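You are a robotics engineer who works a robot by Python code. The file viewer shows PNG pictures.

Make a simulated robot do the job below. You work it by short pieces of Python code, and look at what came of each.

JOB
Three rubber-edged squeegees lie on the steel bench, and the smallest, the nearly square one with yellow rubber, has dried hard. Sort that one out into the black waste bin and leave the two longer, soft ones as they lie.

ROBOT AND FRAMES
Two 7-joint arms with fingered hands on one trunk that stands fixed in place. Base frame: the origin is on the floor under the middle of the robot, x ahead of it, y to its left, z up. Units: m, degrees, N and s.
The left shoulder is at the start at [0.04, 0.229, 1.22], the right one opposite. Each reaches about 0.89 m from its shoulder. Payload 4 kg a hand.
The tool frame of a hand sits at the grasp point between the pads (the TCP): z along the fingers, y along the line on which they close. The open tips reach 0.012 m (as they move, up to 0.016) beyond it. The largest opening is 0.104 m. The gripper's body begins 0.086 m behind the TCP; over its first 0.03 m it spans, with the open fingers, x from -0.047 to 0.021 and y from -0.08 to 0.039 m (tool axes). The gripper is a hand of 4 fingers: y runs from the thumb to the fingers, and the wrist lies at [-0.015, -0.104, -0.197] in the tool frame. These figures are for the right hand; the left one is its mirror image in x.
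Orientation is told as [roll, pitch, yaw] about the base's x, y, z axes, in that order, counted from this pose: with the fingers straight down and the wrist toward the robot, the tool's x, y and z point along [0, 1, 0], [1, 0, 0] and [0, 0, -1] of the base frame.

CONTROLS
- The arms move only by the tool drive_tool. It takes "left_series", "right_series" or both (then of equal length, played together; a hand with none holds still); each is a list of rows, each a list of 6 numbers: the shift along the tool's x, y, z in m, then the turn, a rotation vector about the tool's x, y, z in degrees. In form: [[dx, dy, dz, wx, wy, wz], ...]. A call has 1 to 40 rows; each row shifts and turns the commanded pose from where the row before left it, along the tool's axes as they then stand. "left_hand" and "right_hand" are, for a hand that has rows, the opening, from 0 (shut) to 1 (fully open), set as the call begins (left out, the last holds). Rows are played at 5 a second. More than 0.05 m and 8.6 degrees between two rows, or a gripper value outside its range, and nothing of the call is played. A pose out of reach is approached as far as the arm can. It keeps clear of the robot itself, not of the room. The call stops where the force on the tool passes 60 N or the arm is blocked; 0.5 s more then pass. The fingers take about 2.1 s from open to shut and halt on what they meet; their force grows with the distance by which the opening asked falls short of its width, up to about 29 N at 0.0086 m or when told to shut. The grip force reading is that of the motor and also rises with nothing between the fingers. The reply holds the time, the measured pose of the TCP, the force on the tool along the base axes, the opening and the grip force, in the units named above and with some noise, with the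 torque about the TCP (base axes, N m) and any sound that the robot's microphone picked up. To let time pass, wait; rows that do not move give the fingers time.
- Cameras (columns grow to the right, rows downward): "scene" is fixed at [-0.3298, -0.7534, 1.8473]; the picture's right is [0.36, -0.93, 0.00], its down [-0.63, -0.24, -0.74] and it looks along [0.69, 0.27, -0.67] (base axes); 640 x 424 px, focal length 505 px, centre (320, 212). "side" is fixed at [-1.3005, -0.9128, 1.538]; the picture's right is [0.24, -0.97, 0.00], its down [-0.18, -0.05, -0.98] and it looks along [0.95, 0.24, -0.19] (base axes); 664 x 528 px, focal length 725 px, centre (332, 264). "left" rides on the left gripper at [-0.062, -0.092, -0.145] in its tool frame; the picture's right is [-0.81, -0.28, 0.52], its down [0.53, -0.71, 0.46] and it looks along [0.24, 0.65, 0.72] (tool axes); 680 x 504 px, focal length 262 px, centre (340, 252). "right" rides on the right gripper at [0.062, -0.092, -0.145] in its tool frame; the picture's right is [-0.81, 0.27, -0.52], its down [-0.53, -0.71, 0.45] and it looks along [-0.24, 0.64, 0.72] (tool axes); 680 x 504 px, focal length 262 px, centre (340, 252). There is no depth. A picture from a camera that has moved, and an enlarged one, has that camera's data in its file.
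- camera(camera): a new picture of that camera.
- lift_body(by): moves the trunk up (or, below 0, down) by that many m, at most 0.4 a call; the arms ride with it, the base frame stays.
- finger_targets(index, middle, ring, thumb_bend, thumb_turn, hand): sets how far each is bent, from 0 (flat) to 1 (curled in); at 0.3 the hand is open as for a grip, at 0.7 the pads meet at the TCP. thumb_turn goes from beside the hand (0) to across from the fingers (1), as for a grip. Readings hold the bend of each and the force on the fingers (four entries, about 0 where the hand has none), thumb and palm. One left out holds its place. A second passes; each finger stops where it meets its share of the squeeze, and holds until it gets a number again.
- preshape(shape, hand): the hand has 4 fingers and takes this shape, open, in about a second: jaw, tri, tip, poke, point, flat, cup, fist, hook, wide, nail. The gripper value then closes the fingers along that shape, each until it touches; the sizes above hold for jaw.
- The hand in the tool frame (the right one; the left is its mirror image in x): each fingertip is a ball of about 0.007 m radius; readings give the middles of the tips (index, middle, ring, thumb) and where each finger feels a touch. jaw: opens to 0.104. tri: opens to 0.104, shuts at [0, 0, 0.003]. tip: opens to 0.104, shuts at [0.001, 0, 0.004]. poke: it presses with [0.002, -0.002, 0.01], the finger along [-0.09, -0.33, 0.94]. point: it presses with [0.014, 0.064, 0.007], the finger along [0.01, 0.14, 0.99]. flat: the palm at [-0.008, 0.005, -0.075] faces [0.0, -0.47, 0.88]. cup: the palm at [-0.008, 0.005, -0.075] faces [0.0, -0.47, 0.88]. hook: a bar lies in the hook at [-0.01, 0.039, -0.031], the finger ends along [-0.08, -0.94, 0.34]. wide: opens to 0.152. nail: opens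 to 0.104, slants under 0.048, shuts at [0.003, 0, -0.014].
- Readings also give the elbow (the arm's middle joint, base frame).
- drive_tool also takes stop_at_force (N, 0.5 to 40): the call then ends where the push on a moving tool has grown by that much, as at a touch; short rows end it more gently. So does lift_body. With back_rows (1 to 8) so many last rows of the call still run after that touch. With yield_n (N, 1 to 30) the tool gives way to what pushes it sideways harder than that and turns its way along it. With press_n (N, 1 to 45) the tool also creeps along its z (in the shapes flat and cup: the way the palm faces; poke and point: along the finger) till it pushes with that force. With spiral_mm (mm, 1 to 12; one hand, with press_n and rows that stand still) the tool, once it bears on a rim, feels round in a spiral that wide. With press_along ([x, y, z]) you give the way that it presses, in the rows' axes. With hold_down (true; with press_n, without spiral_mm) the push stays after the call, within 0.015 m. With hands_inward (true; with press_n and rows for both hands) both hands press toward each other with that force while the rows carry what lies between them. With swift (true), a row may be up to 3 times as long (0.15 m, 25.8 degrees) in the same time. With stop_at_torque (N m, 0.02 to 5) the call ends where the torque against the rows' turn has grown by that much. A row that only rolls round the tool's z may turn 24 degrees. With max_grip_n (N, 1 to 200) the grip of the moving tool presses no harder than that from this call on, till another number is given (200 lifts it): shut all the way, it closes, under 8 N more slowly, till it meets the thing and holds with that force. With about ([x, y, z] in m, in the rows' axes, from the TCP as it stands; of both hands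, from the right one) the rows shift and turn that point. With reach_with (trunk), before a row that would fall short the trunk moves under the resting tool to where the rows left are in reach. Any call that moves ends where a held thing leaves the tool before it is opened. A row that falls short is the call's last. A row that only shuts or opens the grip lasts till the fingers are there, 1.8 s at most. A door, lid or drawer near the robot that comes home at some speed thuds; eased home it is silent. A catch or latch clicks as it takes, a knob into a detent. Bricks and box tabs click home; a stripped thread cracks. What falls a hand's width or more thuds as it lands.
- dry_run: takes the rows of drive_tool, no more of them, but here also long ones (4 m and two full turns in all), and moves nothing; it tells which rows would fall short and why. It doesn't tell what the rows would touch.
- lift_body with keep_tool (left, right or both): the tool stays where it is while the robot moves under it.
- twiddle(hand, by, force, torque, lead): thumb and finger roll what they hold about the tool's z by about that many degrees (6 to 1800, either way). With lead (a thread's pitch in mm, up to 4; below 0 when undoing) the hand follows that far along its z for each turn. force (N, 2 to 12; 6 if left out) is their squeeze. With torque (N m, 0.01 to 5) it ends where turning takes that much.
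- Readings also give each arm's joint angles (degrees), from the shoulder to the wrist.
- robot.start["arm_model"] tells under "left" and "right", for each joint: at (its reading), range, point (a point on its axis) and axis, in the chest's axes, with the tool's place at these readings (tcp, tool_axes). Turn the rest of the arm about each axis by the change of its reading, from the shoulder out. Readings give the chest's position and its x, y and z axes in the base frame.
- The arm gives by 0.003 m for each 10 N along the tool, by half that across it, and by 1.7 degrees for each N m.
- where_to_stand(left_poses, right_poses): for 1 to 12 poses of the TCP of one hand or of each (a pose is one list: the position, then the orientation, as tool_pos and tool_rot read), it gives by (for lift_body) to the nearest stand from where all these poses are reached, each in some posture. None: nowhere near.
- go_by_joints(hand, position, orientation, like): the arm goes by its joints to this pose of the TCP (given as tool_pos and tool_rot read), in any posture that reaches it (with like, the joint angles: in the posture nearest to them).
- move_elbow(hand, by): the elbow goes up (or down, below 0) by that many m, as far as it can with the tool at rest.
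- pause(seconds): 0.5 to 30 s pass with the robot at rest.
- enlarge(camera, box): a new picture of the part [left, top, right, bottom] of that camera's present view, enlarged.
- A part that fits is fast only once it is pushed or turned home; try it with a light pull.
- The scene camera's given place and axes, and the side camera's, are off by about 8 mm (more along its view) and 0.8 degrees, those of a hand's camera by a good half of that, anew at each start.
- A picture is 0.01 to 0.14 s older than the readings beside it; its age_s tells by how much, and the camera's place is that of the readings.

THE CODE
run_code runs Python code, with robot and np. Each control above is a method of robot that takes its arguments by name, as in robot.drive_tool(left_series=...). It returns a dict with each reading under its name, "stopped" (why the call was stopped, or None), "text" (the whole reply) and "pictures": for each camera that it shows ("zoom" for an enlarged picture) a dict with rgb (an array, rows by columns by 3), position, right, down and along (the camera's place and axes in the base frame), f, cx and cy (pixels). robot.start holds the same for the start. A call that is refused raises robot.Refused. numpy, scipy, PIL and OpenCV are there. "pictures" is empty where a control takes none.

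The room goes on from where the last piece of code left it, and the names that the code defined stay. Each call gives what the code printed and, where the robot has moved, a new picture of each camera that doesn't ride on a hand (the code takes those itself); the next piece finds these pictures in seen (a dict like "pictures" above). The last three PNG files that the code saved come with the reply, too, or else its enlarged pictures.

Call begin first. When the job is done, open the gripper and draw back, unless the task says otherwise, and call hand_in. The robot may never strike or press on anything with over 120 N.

Request:
begin()

```text
The code runs in /workdir/runs/start0.
t: 0.0
left_tool_pos: [0.3798, -0.0528, 1.4325]
left_tool_rot: [0.1, 0.0, 0.2]
left_wrist_force: [0.4, 0.6, 0.2]
left_wrist_torque: [0.01, -0.01, 0.0]
left_width: 0.1035
left_finger_force: 0.1
left_shape: jaw
left_bend: [0.3, 0.3, 0.3, 0.3, 0.97]
left_finger forces: [0.0, 0.0, 0.0, 0.0, 0.0, 0.1]
left_fingertips: [[-0.0052, 0.0583, 0.0034], [0.0111, 0.0586, 0.0035], [0.0283, 0.0601, -0.0001], [0.0001, -0.0585, 0.0025]]
left_joint angles: [145.5, 8.6, -80.2, 82.5, 106.1, -104.3, 77.4]
left_elbow: [0.2278, 0.2508, 1.507]
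right_tool_pos: [0.2953, -0.342, 1.3413]
right_tool_rot: [-0.1, 0.0, 0.0]
right_wrist_force: [0.3, -0.7, -0.1]
right_wrist_torque: [0.02, -0.01, 0.05]
right_width: 0.1035
right_finger_force: 0.1
right_shape: jaw
right_bend: [0.3, 0.3, 0.3, 0.3, 0.97]
right_finger forces: [0.1, 0.1, 0.1, 0.0, 0.0, 0.1]
right_fingertips: [[0.0058, 0.0582, 0.0029], [-0.0103, 0.0596, 0.0044], [-0.0275, 0.0594, -0.0004], [-0.0001, -0.0591, 0.0014]]
right_joint angles: [36.3, 117.6, 18.8, 122.9, 122.1, -88.2, 37.4]
right_elbow: [-0.0352, -0.5298, 1.3735]
trunk travel left (down, up): [-0.425, 0.082]
chest position: [0.0158, 0.0003, 1.2197]
chest axes: [[0.9999, -0.0004, -0.0132], [0.0004, 1.0, 0.0], [0.0132, 0.0, 0.9999]]
at 0 s; pictures: scene, side
```

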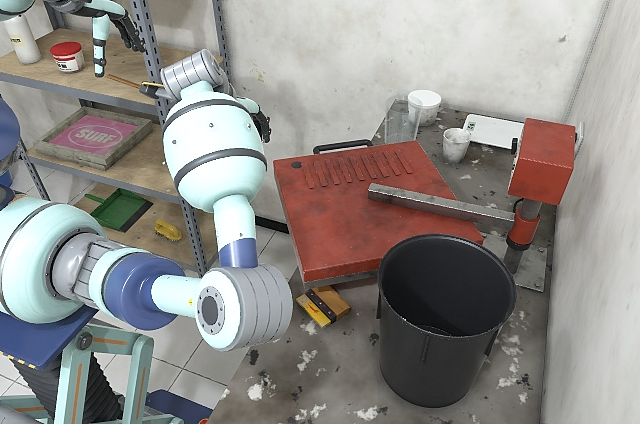

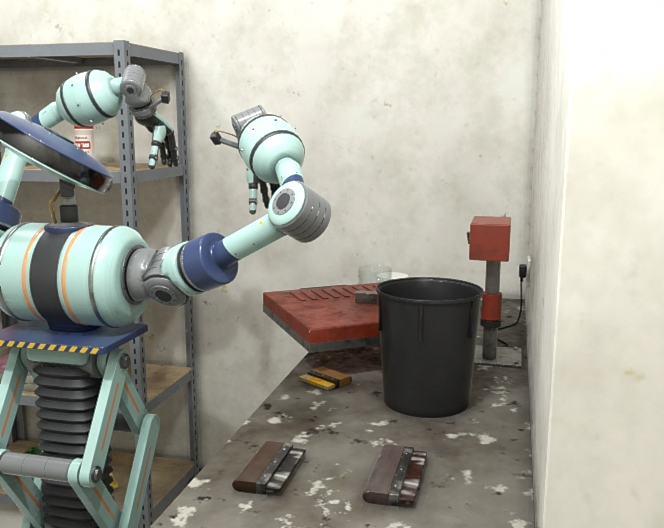

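```python
r=robot.enlarge(camera="scene",box=[270,250,390,350])
r2=robot.enlarge(camera="side",box=[270,320,400,420])
print(robot.start.keys())
print(robot.start['arm_model'])
for k,v in robot.start['pictures'].items():
    print(k,{a:b for a,b in v.items() if a!='rgb'})
print({a:b for a,b in r['pictures']['zoom'].items() if a!='rgb'})
r3=robot.camera(camera="right")
from PIL import Image
Image.fromarray(r['pictures']['zoom']['rgb']).save('a.png')
Image.fromarray(r2['pictures']['zoom']['rgb']).save('b.png')
Image.fromarray(r3['pictures']['right']['rgb']).save('c.png')
```

```text
dict_keys(['stopped', 'text', 't', 'left_tool_pos', 'left_tool_rot', 'left_wrist_force', 'left_wrist_torque', 'left_width', 'left_finger_force', 'left_shape', 'left_bend', 'left_finger forces', 'left_fingertips', 'left_joint angles', 'left_elbow', 'right_tool_pos', 'right_tool_rot', 'right_wrist_force', 'right_wrist_torque', 'right_width', 'right_finger_force', 'right_shape', 'right_bend', 'right_finger forces', 'right_fingertips', 'right_joint angles', 'right_elbow', 'trunk travel left (down, up)', 'chest position', 'chest axes', 'pictures', 'arm_model'])
{'left': {'at': [145.51, 8.63, -80.16, 82.52, 106.12, -104.27, 77.43], 'range': [[-66.0, 170.0], [-23.0, 147.0], [-147.0, 147.0], [2.0, 144.0], [-164.0, 164.0], [-115.0, 115.0], [-172.0, 172.0]], 'point': [[0.0239, 0.158, 0.0007], [0.0239, 0.2289, 0.0007], [0.0806, 0.2445, 0.0857], [0.2112, 0.251, 0.2906], [0.2292, 0.1639, 0.3471], [0.2318, -0.0391, 0.4164], [0.2662, -0.039, 0.3735]], 'axis': [[0.0, -1.0, 0.0], [-0.8316, 0.0, 0.5554], [-0.5491, -0.1501, -0.8222], [0.8336, -0.1689, -0.5259], [-0.012, 0.9463, -0.3231], [-0.762, -0.2179, -0.6099], [-0.6246, -0.0018, 0.781]], 'slides': [False, False, False, False, False, False, False], 'tcp': [0.3419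, -0.0537, 0.2223], 'tool_axes': [[-0.0013, 1.0, 0.0013], [0.9996, 0.0013, 0.0288], [0.0288, 0.0013, -0.9996]]}, 'right': {'at': [36.29, 117.63, 18.83, 122.94, 122.05, -88.22, 37.37], 'range': [[-66.0, 170.0], [-23.0, 147.0], [-147.0, 147.0], [2.0, 144.0], [-164.0, 164.0], [-115.0, 115.0], [-172.0, 172.0]], 'point': [[0.0239, -0.1579, 0.0007], [0.0239, -0.2289, 0.0007], [-0.005, -0.3204, 0.039], [-0.0546, -0.5295, 0.1525], [0.0126, -0.4884, 0.2225], [0.1502, -0.358, 0.3231], [0.1844, -0.3581, 0.28]], 'axis': [[0.0, -1.0, 0.0], [-0.7982, 0.0, -0.6024], [-0.2794, -0.886, 0.3702], [-0.7628, 0.4389, 0.4748], [0.6413, 0.6075, 0.4688], [0.4749, -0.7941, 0.3793], [0.6223, -0.0017, -0.7828]], 'slides': [False, False, False, False, False, False, False], 'tcp': [0.2597, -0.3435, 0.1286], 'tool_axes': [[0.0002, 1.0, -0.002], [0.9997, -0.0002, 0.0259], [0.0259, -0.002, -0.9997]]}}
scene {'position': array([-0.3298, -0.7534,  1.8473]), 'right': array([ 0.3635, -0.9316,  0.    ]), 'down': array([-0.6252, -0.2439, -0.7414]), 'along': array([ 0.6907,  0.2695, -0.6711]), 'f': 504.7, 'cx': 320.0, 'cy': 212.0, 'age_s': 0.066}
right {'position': array([ 0.2039, -0.2816,  1.486 ]), 'right': array([ 0.2738, -0.81  ,  0.5186]), 'down': array([-0.7145, -0.5323, -0.4541]), 'along': array([ 0.6438, -0.2462, -0.7245]), 'f': 262.5, 'cx': 340.0, 'cy': 252.0, 'age_s': 0.051}
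left {'position': array([ 0.2882, -0.1166,  1.5776]), 'right': array([-0.273 , -0.8096, -0.5196]), 'down': array([-0.7124,  0.5331, -0.4564]), 'along': array([ 0.6465,  0.2455, -0.7223]), 'f': 262.5, 'cx': 340.0, 'cy': 252.0, 'age_s': 0.035}
side {'position': array([-1.3005, -0.9128,  1.538 ]), 'right': array([ 0.2423, -0.9702,  0.    ]), 'down': array([-0.185 , -0.0462, -0.9816]), 'along': array([ 0.9524,  0.2379, -0.1907]), 'f': 725.3, 'cx': 332.0, 'cy': 264.0, 'age_s': 0.073}
{'position': array([-0.3298, -0.7534,  1.8473]), 'right': array([ 0.3635, -0.9316,  0.    ]), 'down': array([-0.6252, -0.2439, -0.7414]), 'along': array([ 0.6907,  0.2695, -0.6711]), 'f': 2139.8, 'cx': 277.6, 'cy': -161.1, 'age_s': 0.066}
at 0 s; pictures: a.png, b.png, c.png
```

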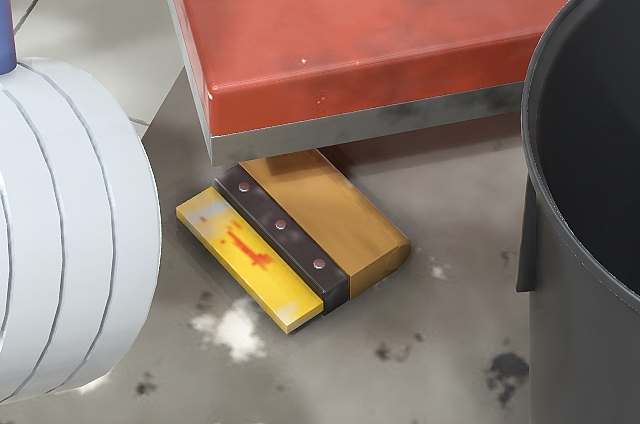

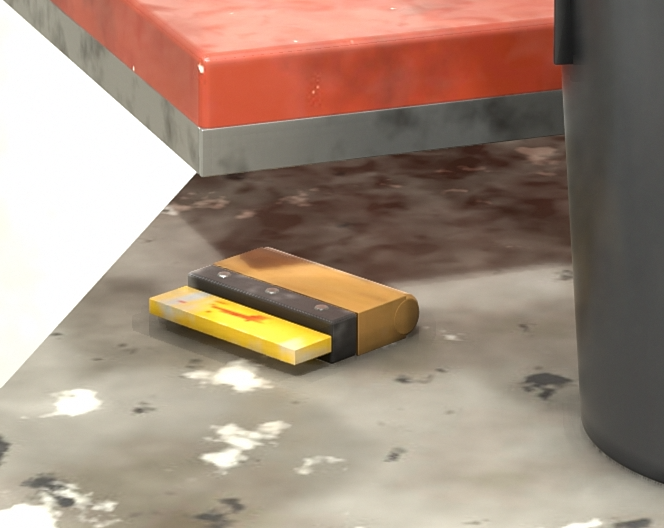

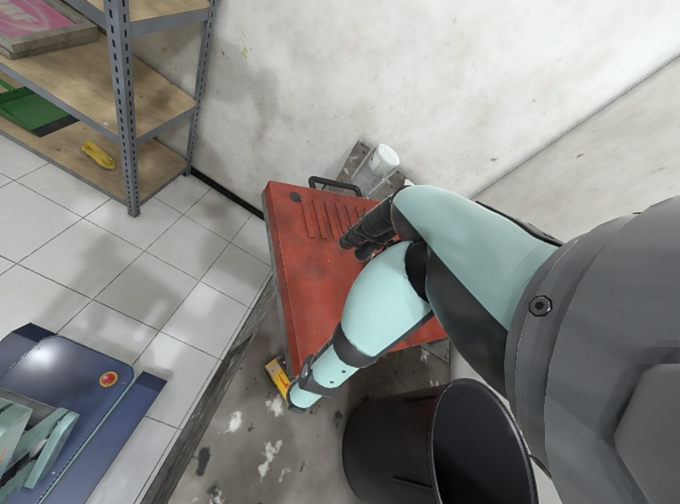

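```python
def ray(p,u,v):
    d=np.array(p['along'])+np.array(p['right'])*(u-p['cx'])/p['f']+np.array(p['down'])*(v-p['cy'])/p['f']
    return np.array(p['position']),d/np.linalg.norm(d)
def tri(*obs):
    A=np.zeros((3,3));b=np.zeros(3);rs=[]
    for p,u,v in obs:
        o,d=ray(p,u,v);M=np.eye(3)-np.outer(d,d);A+=M;b+=M@o;rs.append((o,M))
    x=np.linalg.solve(A,b)
    return x,[round(float(np.linalg.norm(M@(x-o))),4) for o,M in rs]
def onz(p,u,v,z):
    o,d=ray(p,u,v);return o+d*(z-o[2])/d[2]
def proj(p,x):
    d=np.array(x)-p['position'];w=d@p['along']
    return np.array([p['cx']+p['f']*(d@p['right'])/w,p['cy']+p['f']*(d@p['down'])/w])
np.set_printoptions(precision=4,suppress=True)
A=r['pictures']['zoom'];B=r2['pictures']['zoom']
for n,a,b in [('yel near',(286,325),(295,352)),('yel far',(176,208),(149,298)),('rivet1',(244,187),(224,274)),('rivet2',(280,225),(272,291)),('rivet3',(319,264),(322,307)),('band near top',(349,277),(358,314)),('band near bot',(349,299),(358,355)),('plate bot',(211,165),(200,176)),('plate top',(208,90),(200,65))]:
    print(n,*tri((A,*a),(B,*b)))
S0=robot.start['pictures']['scene'];D0=robot.start['pictures']['side']
print('plate far left',*tri((S0,274,161),(D0,264,293)))
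print('bin', *tri((S0,447,284),(D0,430,289)))
```

```text
yel near [ 0.2729 -0.5161  0.9262] [0.0065, 0.0065]
yel far [ 0.3201 -0.433   0.9281] [0.0077, 0.0077]
rivet1 [ 0.3408 -0.4645  0.9359] [0.0075, 0.0075]
rivet2 [ 0.3243 -0.4922  0.9357] [0.007, 0.007]
rivet3 [ 0.3078 -0.5206  0.9361] [0.0068, 0.0068]
band near top [ 0.3068 -0.5379  0.9347] [0.0065, 0.0065]
band near bot [ 0.308  -0.5378  0.914 ] [0.0066, 0.0066]
plate bot [ 0.3029 -0.4629  0.997 ] [0.0069, 0.0069]
plate top [ 0.3065 -0.4617  1.0499] [0.0064, 0.0064]
plate far left [ 0.6289 -0.2387  1.0549] [0.0099, 0.0099]
bin [ 0.2648 -0.7489  1.1796] [0.0044, 0.0044]
at 0 s; pictures: none, as the robot has not moved
```

```python
import cv2
def ortho(p,z,x0=-0.35,x1=0.75,y0=-1.05,y1=-0.15,res=0.00125):
    xs=np.arange(x1,x0,-res);ys=np.arange(y1,y0,-res)
    X,Y=np.meshgrid(xs,ys,indexing='ij')
    d=np.stack([X,Y,np.full_like(X,z)],-1)-p['position']
    w=d@p['along'];u=p['cx']+p['f']*(d@p['right'])/w;v=p['cy']+p['f']*(d@p['down'])/w
    u[w<=0]=-1
    im=cv2.remap(np.ascontiguousarray(p['rgb']),u.astype('f4'),v.astype('f4'),cv2.INTER_LINEAR)
    for x in np.arange(np.ceil(x0*10)/10,x1,0.1):
        i=int((x1-x)/res);cv2.line(im,(0,i),(im.shape[1],i),(0,255,255),1);cv2.putText(im,'%.1f'%x,(2,i-2),0,0.4,(0,255,0))
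    for y in np.arange(np.ceil(y0*10)/10,y1,0.1):
        j=int((y1-y)/res);cv2.line(im,(j,0),(j,im.shape[0]),(0,255,255),1);cv2.putText(im,'%.1f'%y,(j+2,12),0,0.4,(0,255,0))
    return im
def sv(im,n): Image.fromarray(im).save(n)
sv(ortho(S0,0.913),'a.png');sv(ortho(D0,0.913),'b.png')
for n,uv in [('binL',(378,280)),('binR',(516,290)),('binT',(440,234)),('binB',(455,334))]:
    print(n,onz(S0,*uv,1.18))
for n,uv in [('binbot',(436,407)),('l',(380,365)),('r',(483,372))]:
    print(n,onz(S0,*uv,0.913))
for n,uv in [('c',(302,270)),('l',(274,161)),('far',(417,141)),('r',(484,238))]:
    print(n,onz(S0,*uv,1.052))
print(onz(A,408,248,0.925),onz(A,316,149,0.935))
```

```text
binL [ 0.2313 -0.6412  1.18  ]
binR [ 0.2947 -0.8638  1.18  ]
binT [ 0.3816 -0.718   1.18  ]
binB [ 0.1699 -0.7837  1.18  ]
binbot [ 0.19   -0.7913  0.913 ]
l [ 0.2379 -0.6649  0.913 ]
r [ 0.2991 -0.8655  0.913 ]
c [ 0.3073 -0.4645  1.052 ]
l [ 0.6317 -0.2477  1.052 ]
far [ 0.8608 -0.5783  1.052 ]
r [ 0.541  -0.8047  1.052 ]
[ 0.3434 -0.5649  0.925 ] [ 0.381  -0.4986  0.935 ]
at 0 s; pictures: a.png, b.png
```

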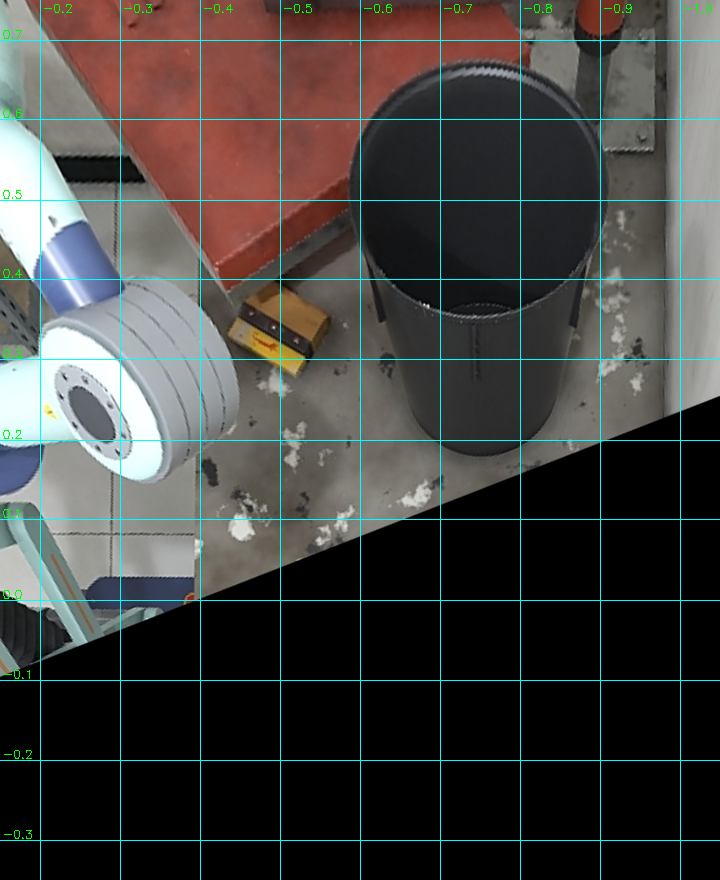

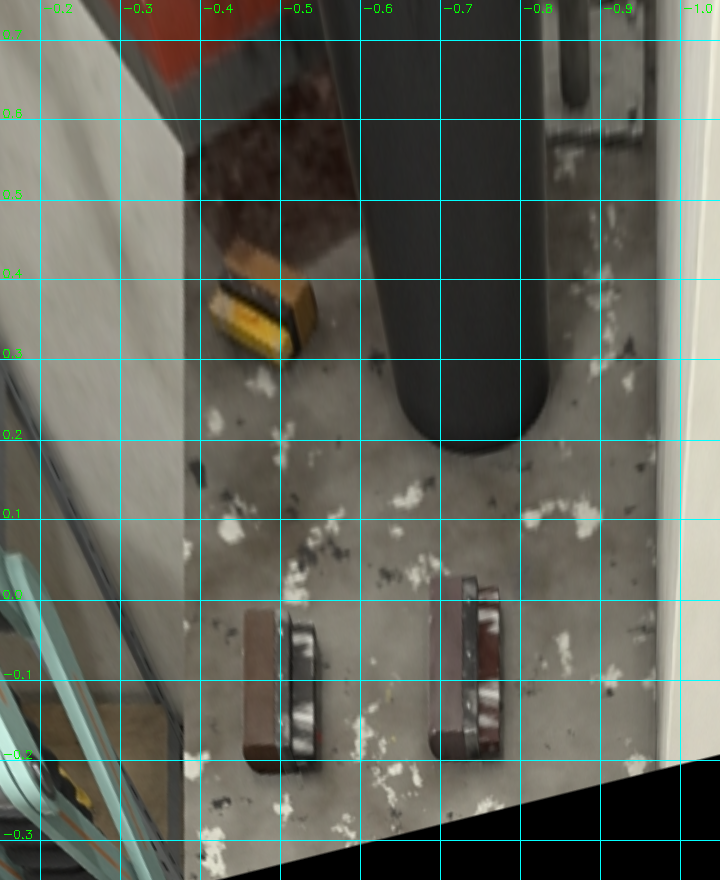

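```python
from scipy.spatial.transform import Rotation as Ro
R0=np.array([[0,1,0],[1,0,0],[0,0,-1.]]).T
def Rm(rpy): return Ro.from_euler('xyz',rpy,degrees=True).as_matrix()@R0
def rpy(R): return Ro.from_matrix(R@R0.T).as_euler('xyz',degrees=True)
last=robot.start
def pose(): return np.array(last['right_tool_pos']),Rm(last['right_tool_rot'])
def rows_to(p1,R1,step=0.03,ang=6,start=None):
    p0,Ra=pose() if start is None else start
    p1=np.array(p1,float)
    w=Ro.from_matrix(Ra.T@R1).as_rotvec()
    n=int(max(1,np.ceil(np.linalg.norm(p1-p0)/step),np.ceil(np.degrees(np.linalg.norm(w))/ang)))
    rows=[];R=Ra
    for i in range(n):
        rows.append([float(a) for a in list(R.T@(p1-p0)/n)+list(np.degrees(w)/n)])
        R=R@Ro.from_rotvec(w/n).as_matrix()
    return rows
def show(r,keys=('tool_pos','tool_rot','wrist_force','width','finger_force','finger forces','elbow','joint angles')):
    print('t',r.get('t'),'stopped',r['stopped'],{k:r.get('right_'+k) for k in keys},'chest',r.get('chest position'))
def drive(rows,**kw):
    global last
    last=robot.drive_tool(right_series=rows,**kw);show(last);return last
def go(p,rot,step=0.03,ang=6,**kw):
    R=Rm(rot) if np.shape(rot)==(3,) else rot
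    return drive(rows_to(p,R,step,ang),**kw)
def cam(n='right',f=None):
    p=robot.camera(camera=n)['pictures'][n]
    if f: sv(p['rgb'],f)
    return p
def zoom(n,box,f=None):
    p=robot.enlarge(camera=n,box=[int(b) for b in box])['pictures']['zoom']
    if f: sv(p['rgb'],f)
    return p
last=robot.preshape(shape='point',hand='right');print(last['text'])
p1=[0.17,-0.50,1.13];R1=Rm([0,0,0])
rows=rows_to(p1,R1)
print(robot.dry_run(right_series=rows)['text'])
rows+=rows_to([0.25,-0.535,0.93],Rm([0,-15,0]),start=(np.array(p1),R1))
rows+=rows_to([0.10,-0.52,0.93],Rm([0,-15,0]),start=(np.array([0.25,-0.535,0.93]),Rm([0,-15,0])))
print(robot.dry_run(right_series=rows)['text'])
```

```text
t: 1.6
left_tool_pos: [0.3794, -0.0539, 1.4309]
left_tool_rot: [0.1, 0.0, 0.2]
left_wrist_force: [-0.4, 0.9, 0.3]
left_wrist_torque: [-0.01, 0.02, 0.03]
left_width: 0.1035
left_finger_force: 0.1
left_shape: jaw
left_bend: [0.3, 0.3, 0.3, 0.3, 0.97]
left_finger forces: [0.0, 0.1, 0.0, 0.1, 0.0, 0.1]
left_fingertips: [[-0.0052, 0.0583, 0.0034], [0.0111, 0.0586, 0.0035], [0.0283, 0.0601, -0.0001], [0.0001, -0.0585, 0.0025]]
left_joint angles: [145.5, 8.7, -80.1, 82.7, 106.1, -104.3, 77.5]
left_elbow: [0.2278, 0.2508, 1.507]
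right_tool_pos: [0.2956, -0.3425, 1.3408]
right_tool_rot: [-0.2, 0.1, 0.0]
right_wrist_force: [-0.4, 0.4, 0.0]
right_wrist_torque: [0.02, 0.01, 0.0]
right_width: 0.0
right_finger_force: 0.1
right_shape: point
right_bend: [0.27, 0.99, 0.99, 1.0, 0.62]
right_finger forces: [0.0, 0.0, 0.0, 0.0, 0.0, 0.0]
right_fingertips: [[0.0141, 0.0663, -0.0017], [-0.0103, -0.006, -0.0562], [-0.0248, -0.0096, -0.0604], [0.0169, 0.0322, -0.0269]]
right_joint angles: [36.3, 117.6, 18.7, 123.0, 122.0, -88.2, 37.3]
right_elbow: [-0.034, -0.5293, 1.3738]
trunk travel left (down, up): [-0.425, 0.082]
chest position: [0.0157, 0.0003, 1.2197]
chest axes: [[0.9999, -0.0004, -0.0131], [0.0004, 1.0, 0.0], [0.0131, -0.0001, 0.9999]]
every row is in reach
right fingertips at the last pose, as now bent (base frame): [[0.234, -0.487, 1.132], [0.161, -0.511, 1.185], [0.158, -0.526, 1.19], [0.2, -0.484, 1.156]]
every row is in reach
right fingertips at the last pose, as now bent (base frame): [[0.162, -0.507, 0.949], [0.078, -0.531, 0.982], [0.073, -0.546, 0.986], [0.123, -0.504, 0.964]]
at 2 s; pictures: scene, side
```

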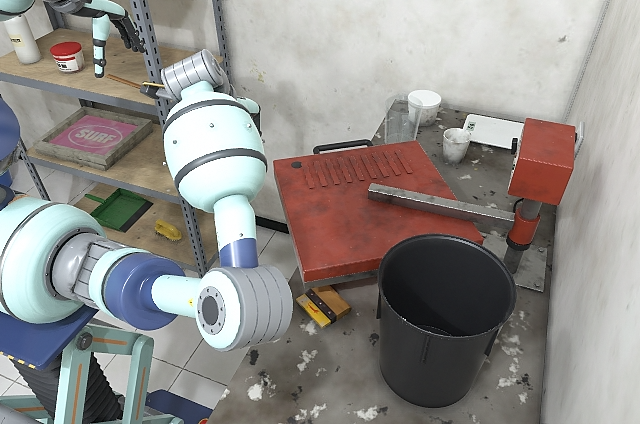

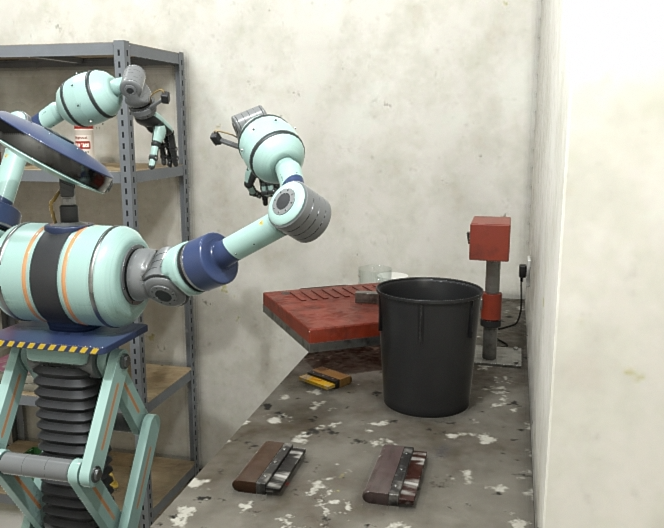

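```python
go([0.19,-0.49,1.15],[0,0,0])
H1=cam('right','c.png')
```

```text
t 4.1 stopped None {'tool_pos': [0.1894, -0.49, 1.149], 'tool_rot': [0.0, -0.1, 0.1], 'wrist_force': [-0.5, 0.1, 0.0], 'width': 0.0, 'finger_force': 0.2, 'finger forces': [0.1, 0.1, 0.0, 0.0, 0.0, 0.0], 'elbow': [-0.2009, -0.4725, 1.1801], 'joint angles': [102.1, 139.3, -64.0, 135.8, 109.5, -82.1, -0.5]} chest [0.0149, -0.0006, 1.219]
at 4 s; pictures: scene, side, c.png
```

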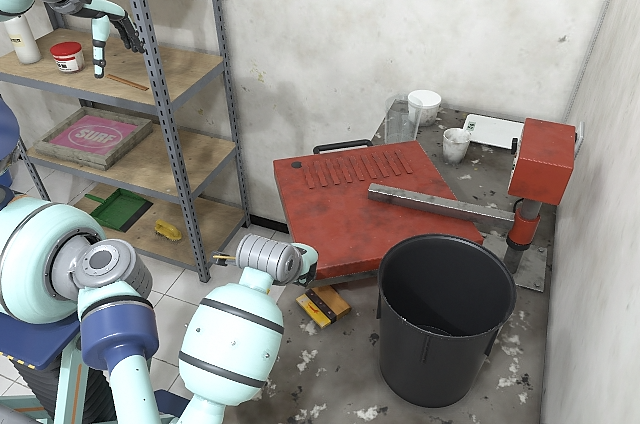

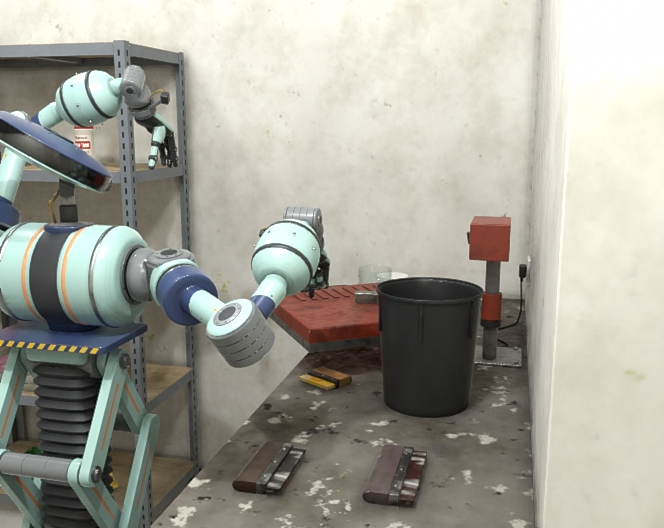

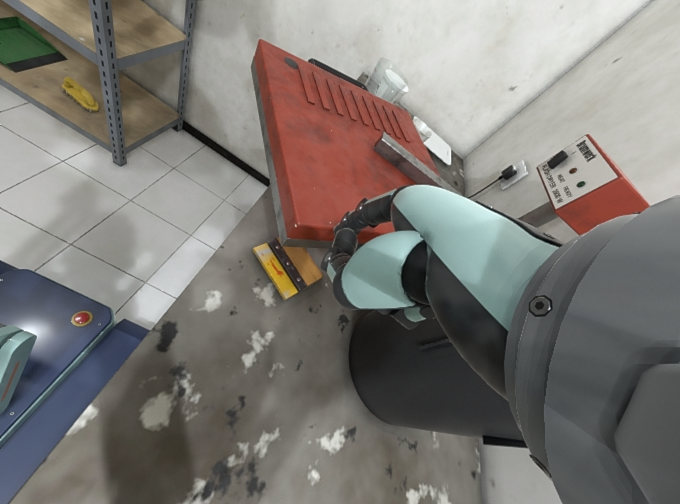

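```python
Z1=zoom('right',[230,200,350,320],'a.png')
last=robot.move_elbow(hand='right',by=0.12);show(last)
go([0.19,-0.52,1.03],[0,-5,0],step=0.02)
H2=cam('right','c.png')
```

```text
t 5.5 stopped None {'tool_pos': [0.1907, -0.4891, 1.149], 'tool_rot': [0.0, -0.2, 0.1], 'wrist_force': [0.2, 0.0, -0.8], 'width': 0.0, 'finger_force': 0.1, 'finger forces': [0.0, 0.0, 0.1, 0.0, 0.0, 0.0], 'elbow': [-0.2334, -0.432, 1.2868], 'joint angles': [79.4, 148.9, -61.4, 135.9, 119.4, -61.7, -10.1]} chest [0.016, -0.0019, 1.2202]
t 8.3 stopped None {'tool_pos': [0.1868, -0.5181, 1.0475], 'tool_rot': [0.3, -4.1, -0.3], 'wrist_force': [0.0, -0.4, 0.4], 'width': 0.0, 'finger_force': 0.0, 'finger forces': [0.0, 0.1, 0.1, 0.0, 0.1, 0.0], 'elbow': [-0.2063, -0.4333, 1.0803], 'joint angles': [119.4, 149.0, -88.0, 135.9, 94.3, -79.4, -13.0]} chest [0.0164, -0.0002, 1.2194]
at 8 s; pictures: scene, side, a.png, c.png
```

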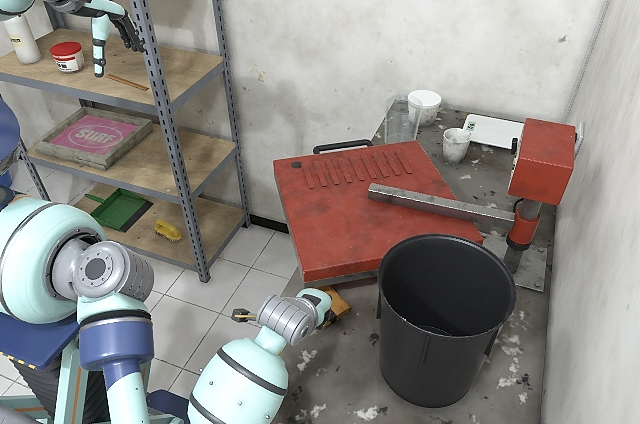

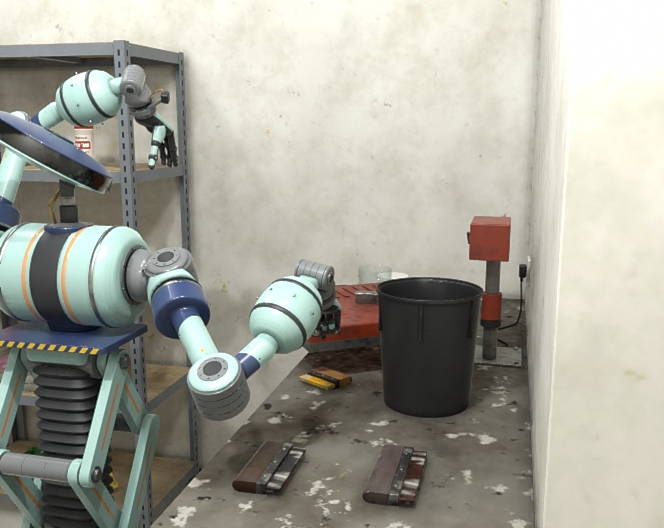

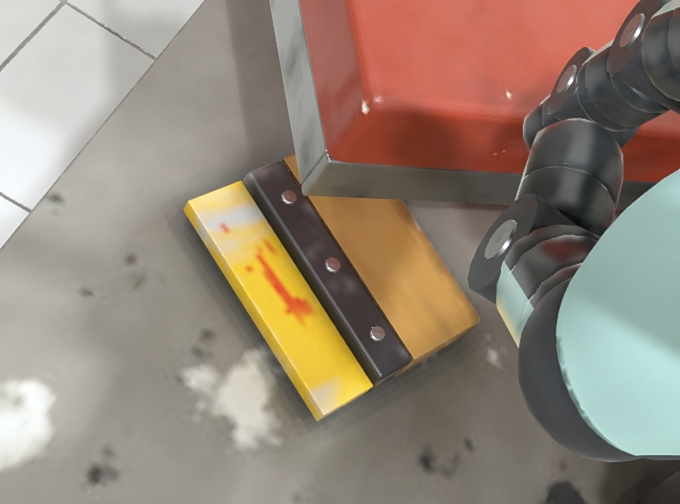

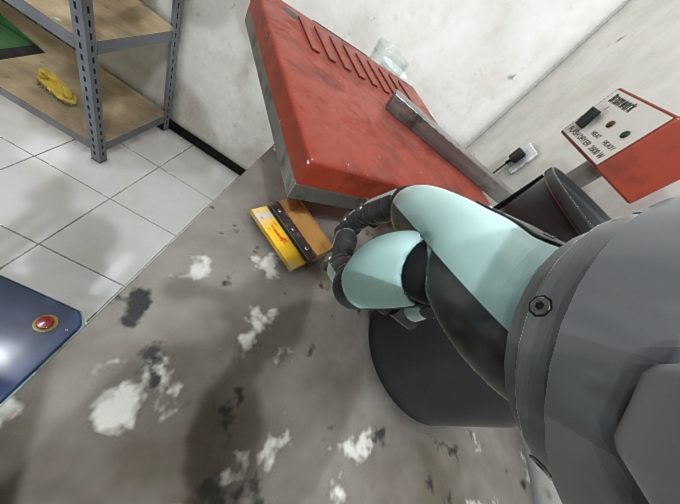

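```python
print(last['text'])
Z2=zoom('right',[230,175,350,295],'a.png')
AM=robot.start['arm_model']['right']
def fk(q,chest=None,axes=None):
    chest=np.array(last['chest position']) if chest is None else np.array(chest)
    C=np.array(last['chest axes']).T if axes is None else axes
    R=np.eye(3);t=np.zeros(3);pts=[]
    for i in range(7):
        a=np.array(AM['axis'][i]);a=a/np.linalg.norm(a);p=np.array(AM['point'][i])
        pts.append(R@p+t)
        Ri=Ro.from_rotvec(a*np.radians(q[i]-AM['at'][i])).as_matrix()
        t=t+R@(p-Ri@p);R=R@Ri
    tcp=R@np.array(AM['tcp'])+t
    Rt=R@np.array(AM['tool_axes']).T
    return chest+C@tcp,C@Rt,np.array([chest+C@p for p in pts])
p,R,pts=fk(last['right_joint angles']);print(p,rpy(R),pts)
p,R,pts=fk(AM['at']);print(p,rpy(R),pts)
```

```text
t: 8.3
left_tool_pos: [0.3803, -0.0529, 1.432]
left_tool_rot: [0.1, 0.0, 0.2]
left_wrist_force: [0.1, -0.2, -0.4]
left_wrist_torque: [-0.02, 0.01, 0.02]
left_width: 0.1035
left_finger_force: 0.1
left_shape: jaw
left_bend: [0.3, 0.3, 0.3, 0.3, 0.97]
left_finger forces: [0.0, 0.1, 0.0, 0.0, 0.0, 0.1]
left_fingertips: [[-0.0052, 0.0583, 0.0034], [0.0111, 0.0586, 0.0035], [0.0283, 0.0601, -0.0001], [0.0001, -0.0585, 0.0025]]
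left_joint angles: [145.5, 8.7, -80.2, 82.4, 106.2, -104.3, 77.3]
left_elbow: [0.2324, 0.2507, 1.5077]
right_tool_pos: [0.1868, -0.5181, 1.0475]
right_tool_rot: [0.3, -4.1, -0.3]
right_wrist_force: [0.0, -0.4, 0.4]
right_wrist_torque: [0.01, 0.01, -0.01]
right_width: 0.0
right_finger_force: 0.0
right_shape: point
right_bend: [0.28, 1.0, 1.0, 0.98, 0.88]
right_finger forces: [0.0, 0.1, 0.1, 0.0, 0.1, 0.0]
right_fingertips: [[0.0133, 0.0636, 0.0004], [-0.0101, -0.0071, -0.0574], [-0.0249, -0.0106, -0.0633], [0.0171, 0.03, -0.0271]]
right_joint angles: [119.4, 149.0, -88.0, 135.9, 94.3, -79.4, -13.0]
right_elbow: [-0.2063, -0.4333, 1.0803]
right hand out of reach, approached as far as the arm can: row 7 (row 7: joint 2 at its end (1 is at the shoulder); short by 0.018 m and 1.0 degrees)
right joints allow a turn about the tool's z of: [0.0, -190.0]
trunk travel left (down, up): [-0.425, 0.082]
chest position: [0.0164, -0.0002, 1.2194]
chest axes: [[0.9999, 0.0, -0.0129], [0.0, 1.0, -0.0001], [0.0129, 0.0001, 0.9999]]
[ 0.1741 -0.5182  1.0504] [ 0.241  -4.7464 -0.2245] [[ 0.0403 -0.1581  1.2198]
 [ 0.0403 -0.2291  1.2198]
 [-0.0369 -0.2823  1.1763]
 [-0.2038 -0.4325  1.0834]
 [-0.1258 -0.485   1.1311]
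 [ 0.0536 -0.5335  1.2383]
 [ 0.0902 -0.5334  1.1972]]
[ 0.2777 -0.3437  1.3447] [-0.1203 -0.7449 -0.0099] [[ 0.0403 -0.1581  1.2198]
 [ 0.0403 -0.2291  1.2198]
 [ 0.0119 -0.3206  1.2585]
 [-0.0362 -0.5297  1.3726]
 [ 0.0319 -0.4886  1.4418]
 [ 0.1708 -0.3582  1.5406]
 [ 0.2044 -0.3583  1.497 ]]
at 8 s; pictures: a.png
```

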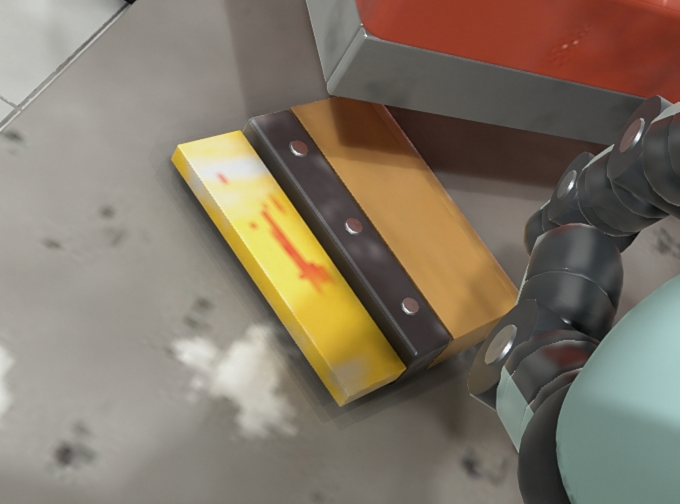

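```python
for n,a,z1,z2 in [('yel near',(286,325),(319,416),(342,401)),('yel far',(176,208),(188,203),(177,146)),('rivet1',(244,187),(289,197),(299,149)),('rivet2',(280,225),(333,265),(354,226)),('rivet3',(319,264),(377,334),(410,306)),('band near top',(349,277),(411,359),(451,339)),('plate bot',(211,165),(303,194),(329,94))]:
    print(n,*tri((Z1,*z1),(Z2,*z2)),*tri((A,*a),(Z1,*z1),(Z2,*z2)))
from scipy.optimize import least_squares
lo,hi=np.array(AM['range']).T.copy();hi[3]=136
def ik(p,R,chest,q0,w=None):
    def f(q):
        a,b,_=fk(q,chest)
        return np.r_[(a-p)*10,Ro.from_matrix(b@R.T).as_rotvec()*2,(q-q0)*1e-4]
    s=least_squares(f,np.clip(q0,lo+1e-3,hi-1e-3),bounds=(lo,hi),max_nfev=60)
    return s.x,np.linalg.norm(s.fun[:6])
def postures(p,rot,cz,n=14):
    out=[];rng=np.random.default_rng(0)
    for i in range(n):
        q0=np.array([rng.uniform(-30,150),rng.uniform(60,145),rng.uniform(-110,60),120,rng.uniform(60,150),-70,0.])
        q,e=ik(np.array(p)+[-0.012,0,0.003],Rm(rot),[0.016,0,cz],q0)
        if e<0.01: out.append((fk(q,[0.016,0,cz])[2][3],q))
    out.sort(key=lambda a:a[0][2])
    return out
for p,rot in [([0.25,-0.535,0.935],[0,-5,0]),([0.12,-0.53,0.935],[0,-5,0]),([0.17,-0.50,0.925],[0,0,0]),([0.17,-0.50,0.925],[0,0,45]),([0.17,-0.50,0.925],[0,0,-45])]:
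    o=postures(p,rot,1.30)
    print(p,rot,len(o))
    for e,q in o[::max(1,len(o)//3)]+o[-1:]: print('   ',e.round(2),q.round(0))
```

```text
yel near [ 0.2971 -0.5021  0.8963] [0.0008, 0.0008] [ 0.3124 -0.5071  0.87  ] [0.0019, 0.0018, 0.0036]
yel far [ 0.3436 -0.4152  0.9064] [0.0008, 0.0008] [ 0.3679 -0.4148  0.8705] [0.0073, 0.001, 0.008]
rivet1 [ 0.3687 -0.4473  0.9109] [0.0007, 0.0007] [ 0.3885 -0.4498  0.883 ] [0.0078, 0.0006, 0.0073]
rivet2 [ 0.3505 -0.4765  0.9123] [0.0007, 0.0007] [ 0.3691 -0.4807  0.8845] [0.0066, 0.0001, 0.0066]
rivet3 [ 0.3334 -0.5057  0.912 ] [0.0007, 0.0007] [ 0.351  -0.5116  0.8845] [0.0054, 0.0005, 0.0058]
band near top [ 0.3337 -0.5238  0.9085] [0.0006, 0.0006] [ 0.3491 -0.5303  0.8839] [0.0051, 0.0002, 0.0053]
plate bot [ 0.3274 -0.4478  0.975 ] [0.0006, 0.0006] [ 0.3412 -0.4503  0.9558] [0.0072, 0.0008, 0.0065]
[0.25, -0.535, 0.935] [0, -5, 0] 14
    [-0.1  -0.35  1.01] [-28.  16.  61. 122.  61. -82. -35.]
    [-0.18 -0.46  1.17] [ 117.  143. -127.  122.   73.  -45.  -18.]
    [-0.15 -0.52  1.3 ] [  87.  127. -123.  122.   72.  -17.   -2.]
    [-0.12 -0.53  1.33] [  73.  123. -118.  122.   60.   -8.   16.]
    [-0.05 -0.55  1.4 ] [  40.  117. -100.  122.  112.   12.  -27.]
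[0.12, -0.53, 0.935] [0, -5, 0] 13
    [-0.12 -0.28  1.  ] [-29.   3.  83. 124.  71. -95. -53.]
    [-0.24 -0.44  1.32] [  81.  147. -126.  124.  118.  -18.  -60.]
    [-0.24 -0.44  1.32] [  81.  147. -126.  124.  118.  -18.  -60.]
    [ 0.   -0.54  1.44] [  12.  120. -107.  124.   87.   44.   -7.]
    [ 0.   -0.54  1.44] [  12.  120. -107.  124.   87.   44.   -7.]
[0.17, -0.5, 0.925] [0, 0, 0] 14
    [-0.14 -0.29  1.01] [-34.   6.  68. 130.  63. -88. -40.]
    [-0.22 -0.45  1.27] [  93.  144. -127.  130.   73.  -29.  -14.]
    [-0.19 -0.49  1.33] [  79.  136. -126.  130.   66.  -16.   -1.]
    [-0.01 -0.54  1.43] [ 20. 119. -99. 130. 108.  26. -24.]
    [ 0.04 -0.55  1.44] [  1. 119. -88. 130. 107.  36. -19.]
[0.17, -0.5, 0.925] [0, 0, 45] 14
    [-0.14 -0.38  1.05] [-38.  22.  62. 116.  83. -99. -72.]
    [-0.19 -0.45  1.16] [ 118.  145. -124.  116.   98.  -72.  -73.]
    [-0.19 -0.47  1.2 ] [ 109.  140. -124.  116.  103.  -63.  -75.]
    [ 0.01 -0.55  1.43] [ 13. 117. -88. 116.  26.  29.  24.]
    [ 0.09 -0.54  1.44] [-15. 120. -73. 116.  51.  38.   3.]
[0.17, -0.5, 0.925] [0, 0, -45] 0
at 8 s; pictures: none, as the robot has not moved
```

```python
last=robot.lift_body(by=0.075);show(last)
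go([0.19,-0.52,1.06],[0,-5,0],step=0.02)
last=robot.move_elbow(hand='right',by=0.25);show(last);print(last['text'][-600:])
```

```text
t 9.8 stopped None {'tool_pos': [0.1888, -0.5181, 1.1211], 'tool_rot': [0.0, -4.0, 0.1], 'wrist_force': [0.3, -0.7, 0.3], 'width': 0.0, 'finger_force': 0.2, 'finger forces': [0.0, 0.0, 0.1, 0.0, 0.0, 0.0], 'elbow': [-0.2027, -0.4297, 1.1548], 'joint angles': [119.9, 149.0, -88.3, 135.9, 94.0, -79.7, -13.4]} chest [0.017, 0.0008, 1.2946]
t 10.6 stopped None {'tool_pos': [0.1905, -0.5186, 1.1196], 'tool_rot': [0.1, -4.0, 0.1], 'wrist_force': [-0.2, 1.1, -0.2], 'width': 0.0, 'finger_force': 0.1, 'finger forces': [0.0, 0.0, 0.0, 0.0, 0.1, 0.0], 'elbow': [-0.2151, -0.4321, 1.1831], 'joint angles': [114.4, 149.0, -88.5, 135.9, 95.2, -74.2, -13.8]} chest [0.0169, 0.0006, 1.2949]
t 11.3 stopped None {'tool_pos': [0.1908, -0.5183, 1.1198], 'tool_rot': [0.1, -4.0, 0.2], 'wrist_force': [-0.1, -1.1, 0.2], 'width': 0.0, 'finger_force': 0.1, 'finger forces': [0.0, 0.0, 0.1, 0.0, 0.0, 0.0], 'elbow': [-0.2238, -0.4334, 1.2047], 'joint angles': [109.1, 149.0, -87.9, 135.9, 97.0, -69.5, -14.2]} chest [0.0157, -0.0004, 1.2938]
_finger_force: 0.1
right_shape: point
right_bend: [0.28, 1.0, 1.0, 0.98, 0.88]
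right_finger forces: [0.0, 0.0, 0.1, 0.0, 0.0, 0.0]
right_fingertips: [[0.0133, 0.0636, 0.0004], [-0.0101, -0.0071, -0.0574], [-0.0249, -0.0106, -0.0633], [0.0171, 0.03, -0.0271]]
right_joint angles: [109.1, 149.0, -87.9, 135.9, 97.0, -69.5, -14.2]
right_elbow: [-0.2238, -0.4334, 1.2047]
right hand out of reach, approached as far as the arm can: row 1
trunk travel left (down, up): [-0.5, 0.007]
chest position: [0.0157, -0.0004, 1.2938]
chest axes: [[0.9999, -0.0001, -0.013], [0.0001, 1.0, 0.0], [0.013, 0.0, 0.9999]]
at 11 s; pictures: scene, side
```

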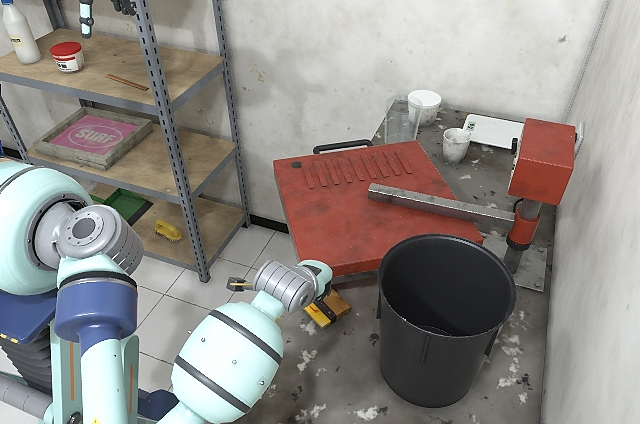

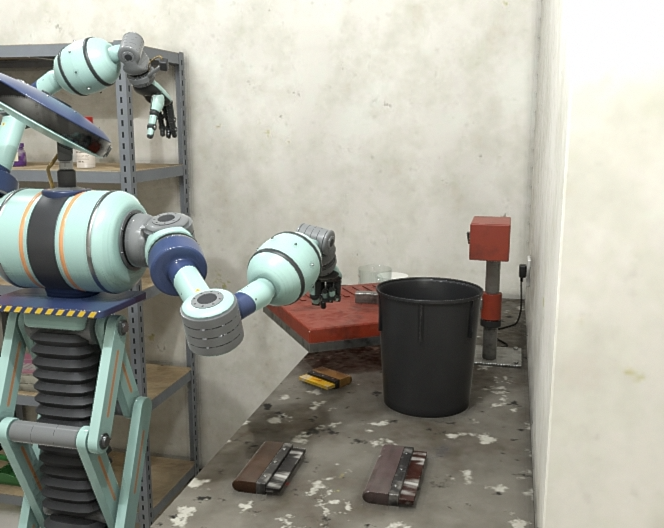

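```python
go([0.26,-0.53,1.17],[0,0,0],step=0.02)
last=robot.move_elbow(hand='right',by=0.3);show(last);print(last['text'][-400:])
```

```text
t 13.4 stopped None {'tool_pos': [0.259, -0.5306, 1.1692], 'tool_rot': [-0.2, 0.0, -0.2], 'wrist_force': [0.1, 0.1, -0.9], 'width': 0.0, 'finger_force': 0.0, 'finger forces': [0.1, 0.0, 0.0, 0.0, 0.1, 0.1], 'elbow': [-0.1568, -0.5113, 1.2484], 'joint angles': [104.7, 130.4, -80.7, 129.2, 96.1, -74.1, -0.8]} chest [0.0172, -0.0006, 1.2938]
t 16.0 stopped None {'tool_pos': [0.2591, -0.5305, 1.1694], 'tool_rot': [-0.2, 0.0, -0.2], 'wrist_force': [0.0, 0.6, -0.3], 'width': 0.0, 'finger_force': 0.0, 'finger forces': [0.0, 0.0, 0.1, 0.0, 0.0, 0.0], 'elbow': [-0.1173, -0.4362, 1.5223], 'joint angles': [37.5, 147.9, -65.8, 129.3, 148.2, -24.0, -39.6]} chest [0.0168, -0.0009, 1.2944]
0249, -0.0106, -0.0633], [0.0171, 0.03, -0.0271]]
right_joint angles: [37.5, 147.9, -65.8, 129.3, 148.2, -24.0, -39.6]
right_elbow: [-0.1173, -0.4362, 1.5223]
right hand out of reach, approached as far as the arm can: row 1
trunk travel left (down, up): [-0.5, 0.007]
chest position: [0.0168, -0.0009, 1.2944]
chest axes: [[0.9999, -0.0001, -0.0134], [0.0001, 1.0, -0.0003], [0.0134, 0.0003, 0.9999]]
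at 16 s; pictures: scene, side
```

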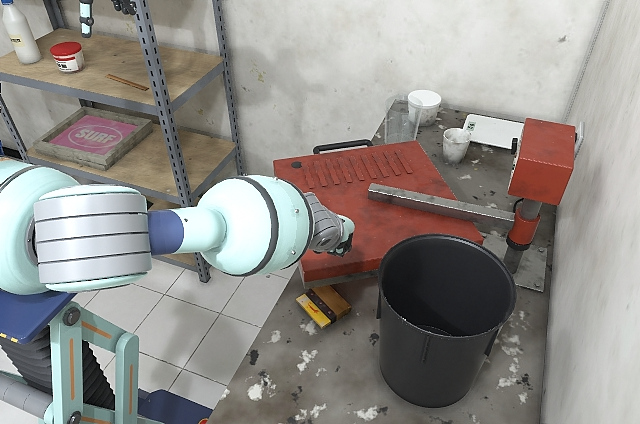

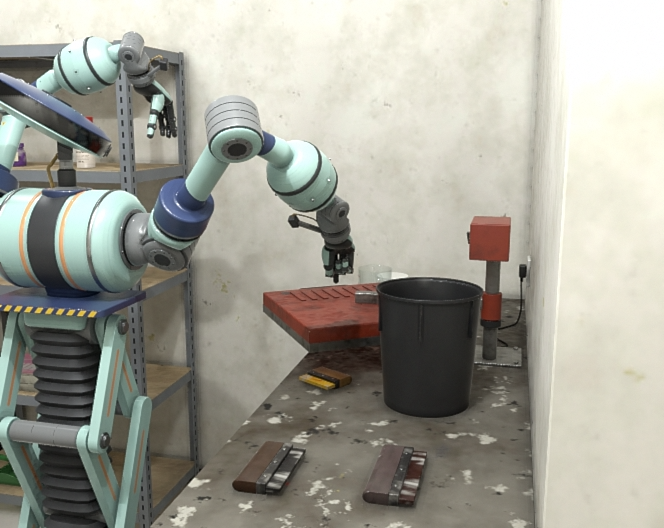

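```python
H3=cam('right'); 
rows=rows_to([0.19,-0.54,1.10],Rm([0,0,0]),0.02)
rows+=rows_to([0.18,-0.54,1.0],Rm([0,0,0]),0.02,start=(np.array([0.19,-0.54,1.10]),Rm([0,0,0])))
t=robot.dry_run(right_series=rows)['text'];print(t)
if 'every row is in reach' in t:
    drive(rows)
    H4=cam('right','c.png')
```

```text
every row is in reach
right fingertips at the last pose, as now bent (base frame): [[0.242, -0.525, 1.0], [0.172, -0.549, 1.057], [0.169, -0.564, 1.062], [0.209, -0.522, 1.027]]
t 19.4 stopped None {'tool_pos': [0.1789, -0.5384, 0.999], 'tool_rot': [0.2, 0.1, 0.0], 'wrist_force': [0.7, -0.1, 0.0], 'width': 0.0, 'finger_force': 0.0, 'finger forces': [0.0, 0.0, 0.0, 0.0, 0.0, 0.0], 'elbow': [-0.1588, -0.4859, 1.4207], 'joint angles': [56.5, 137.3, -104.1, 129.0, 123.5, -10.7, -44.1]} chest [0.0164, -0.0011, 1.2944]
at 19 s; pictures: scene, side, c.png
```

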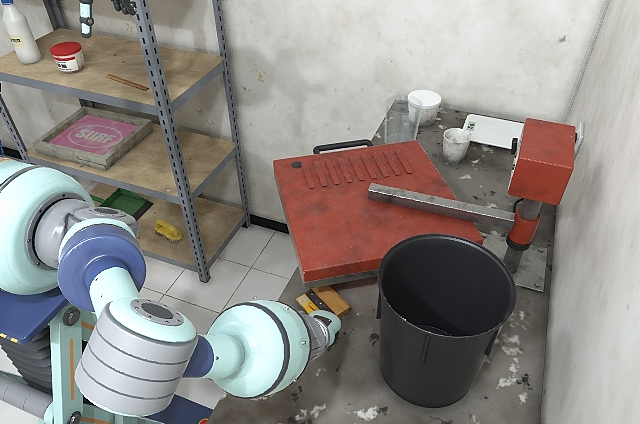

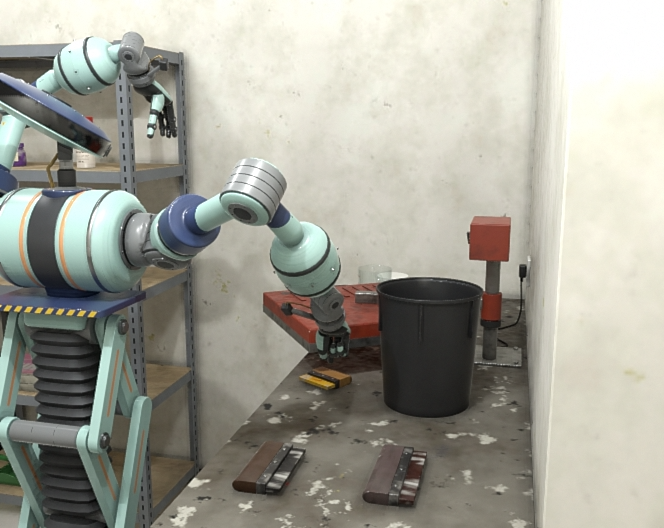

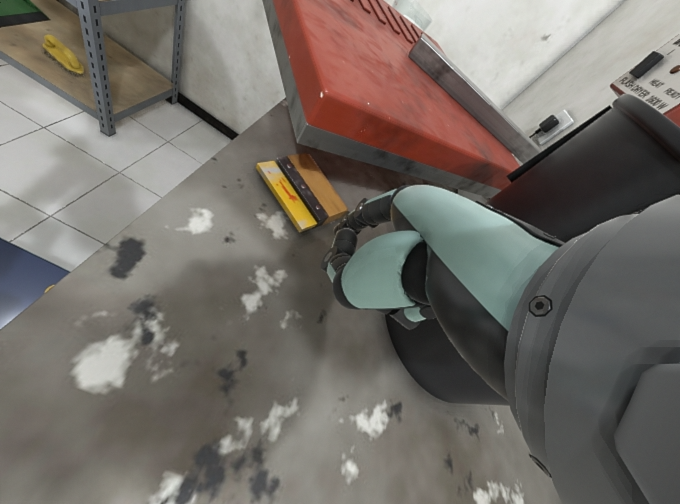

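```python
Z4=zoom('right',[240,125,360,245],'a.png')
go([0.18,-0.54,0.945],[0,0,0],step=0.02,stop_at_force=4)
go([0.18,-0.54,0.885],[0,0,0],step=0.003,stop_at_force=2.5)
print(last['right_fingertips'])
def tip(i=0):
    p,R=pose();return p+R@np.array(last['right_fingertips'][i])
print(tip())
Z5=zoom('right',[230,70,370,210],'b.png')
Zs=zoom('side',[280,340,390,430],'c.png')
```

```text
t 22.1 stopped None {'tool_pos': [0.1805, -0.5388, 0.9448], 'tool_rot': [0.2, 0.1, -0.1], 'wrist_force': [-0.3, -0.1, 0.1], 'width': 0.0, 'finger_force': 0.1, 'finger forces': [0.1, 0.0, 0.1, 0.0, 0.0, 0.1], 'elbow': [-0.1384, -0.5111, 1.3883], 'joint angles': [59.3, 129.9, -112.9, 124.9, 119.7, -3.9, -44.0]} chest [0.0164, -0.0013, 1.2944]
t 25.7 stopped stopped in row 16 (right hand): the force on the tool changed by as much as was asked; the commanded pose now lies on the row's line, as far along as the tool got {'tool_pos': [0.179, -0.5404, 0.9054], 'tool_rot': [-0.2, -0.4, 0.2], 'wrist_force': [-0.7, -1.5, 2.2], 'width': 0.0, 'finger_force': 0.1, 'finger forces': [2.5, 0.1, 0.0, 0.1, 0.0, 0.0], 'elbow': [-0.1332, -0.5243, 1.351], 'joint angles': [66.2, 125.8, -121.9, 120.6, 116.2, -1.4, -44.5]} chest [0.017, -0.0013, 1.2944]
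[[0.0133, 0.0636, 0.0004], [-0.0101, -0.0071, -0.0574], [-0.0249, -0.0106, -0.0633], [0.0171, 0.03, -0.0271]]
[ 0.2426 -0.5269  0.9054]
at 26 s; pictures: scene, side, a.png, b.png, c.png
```

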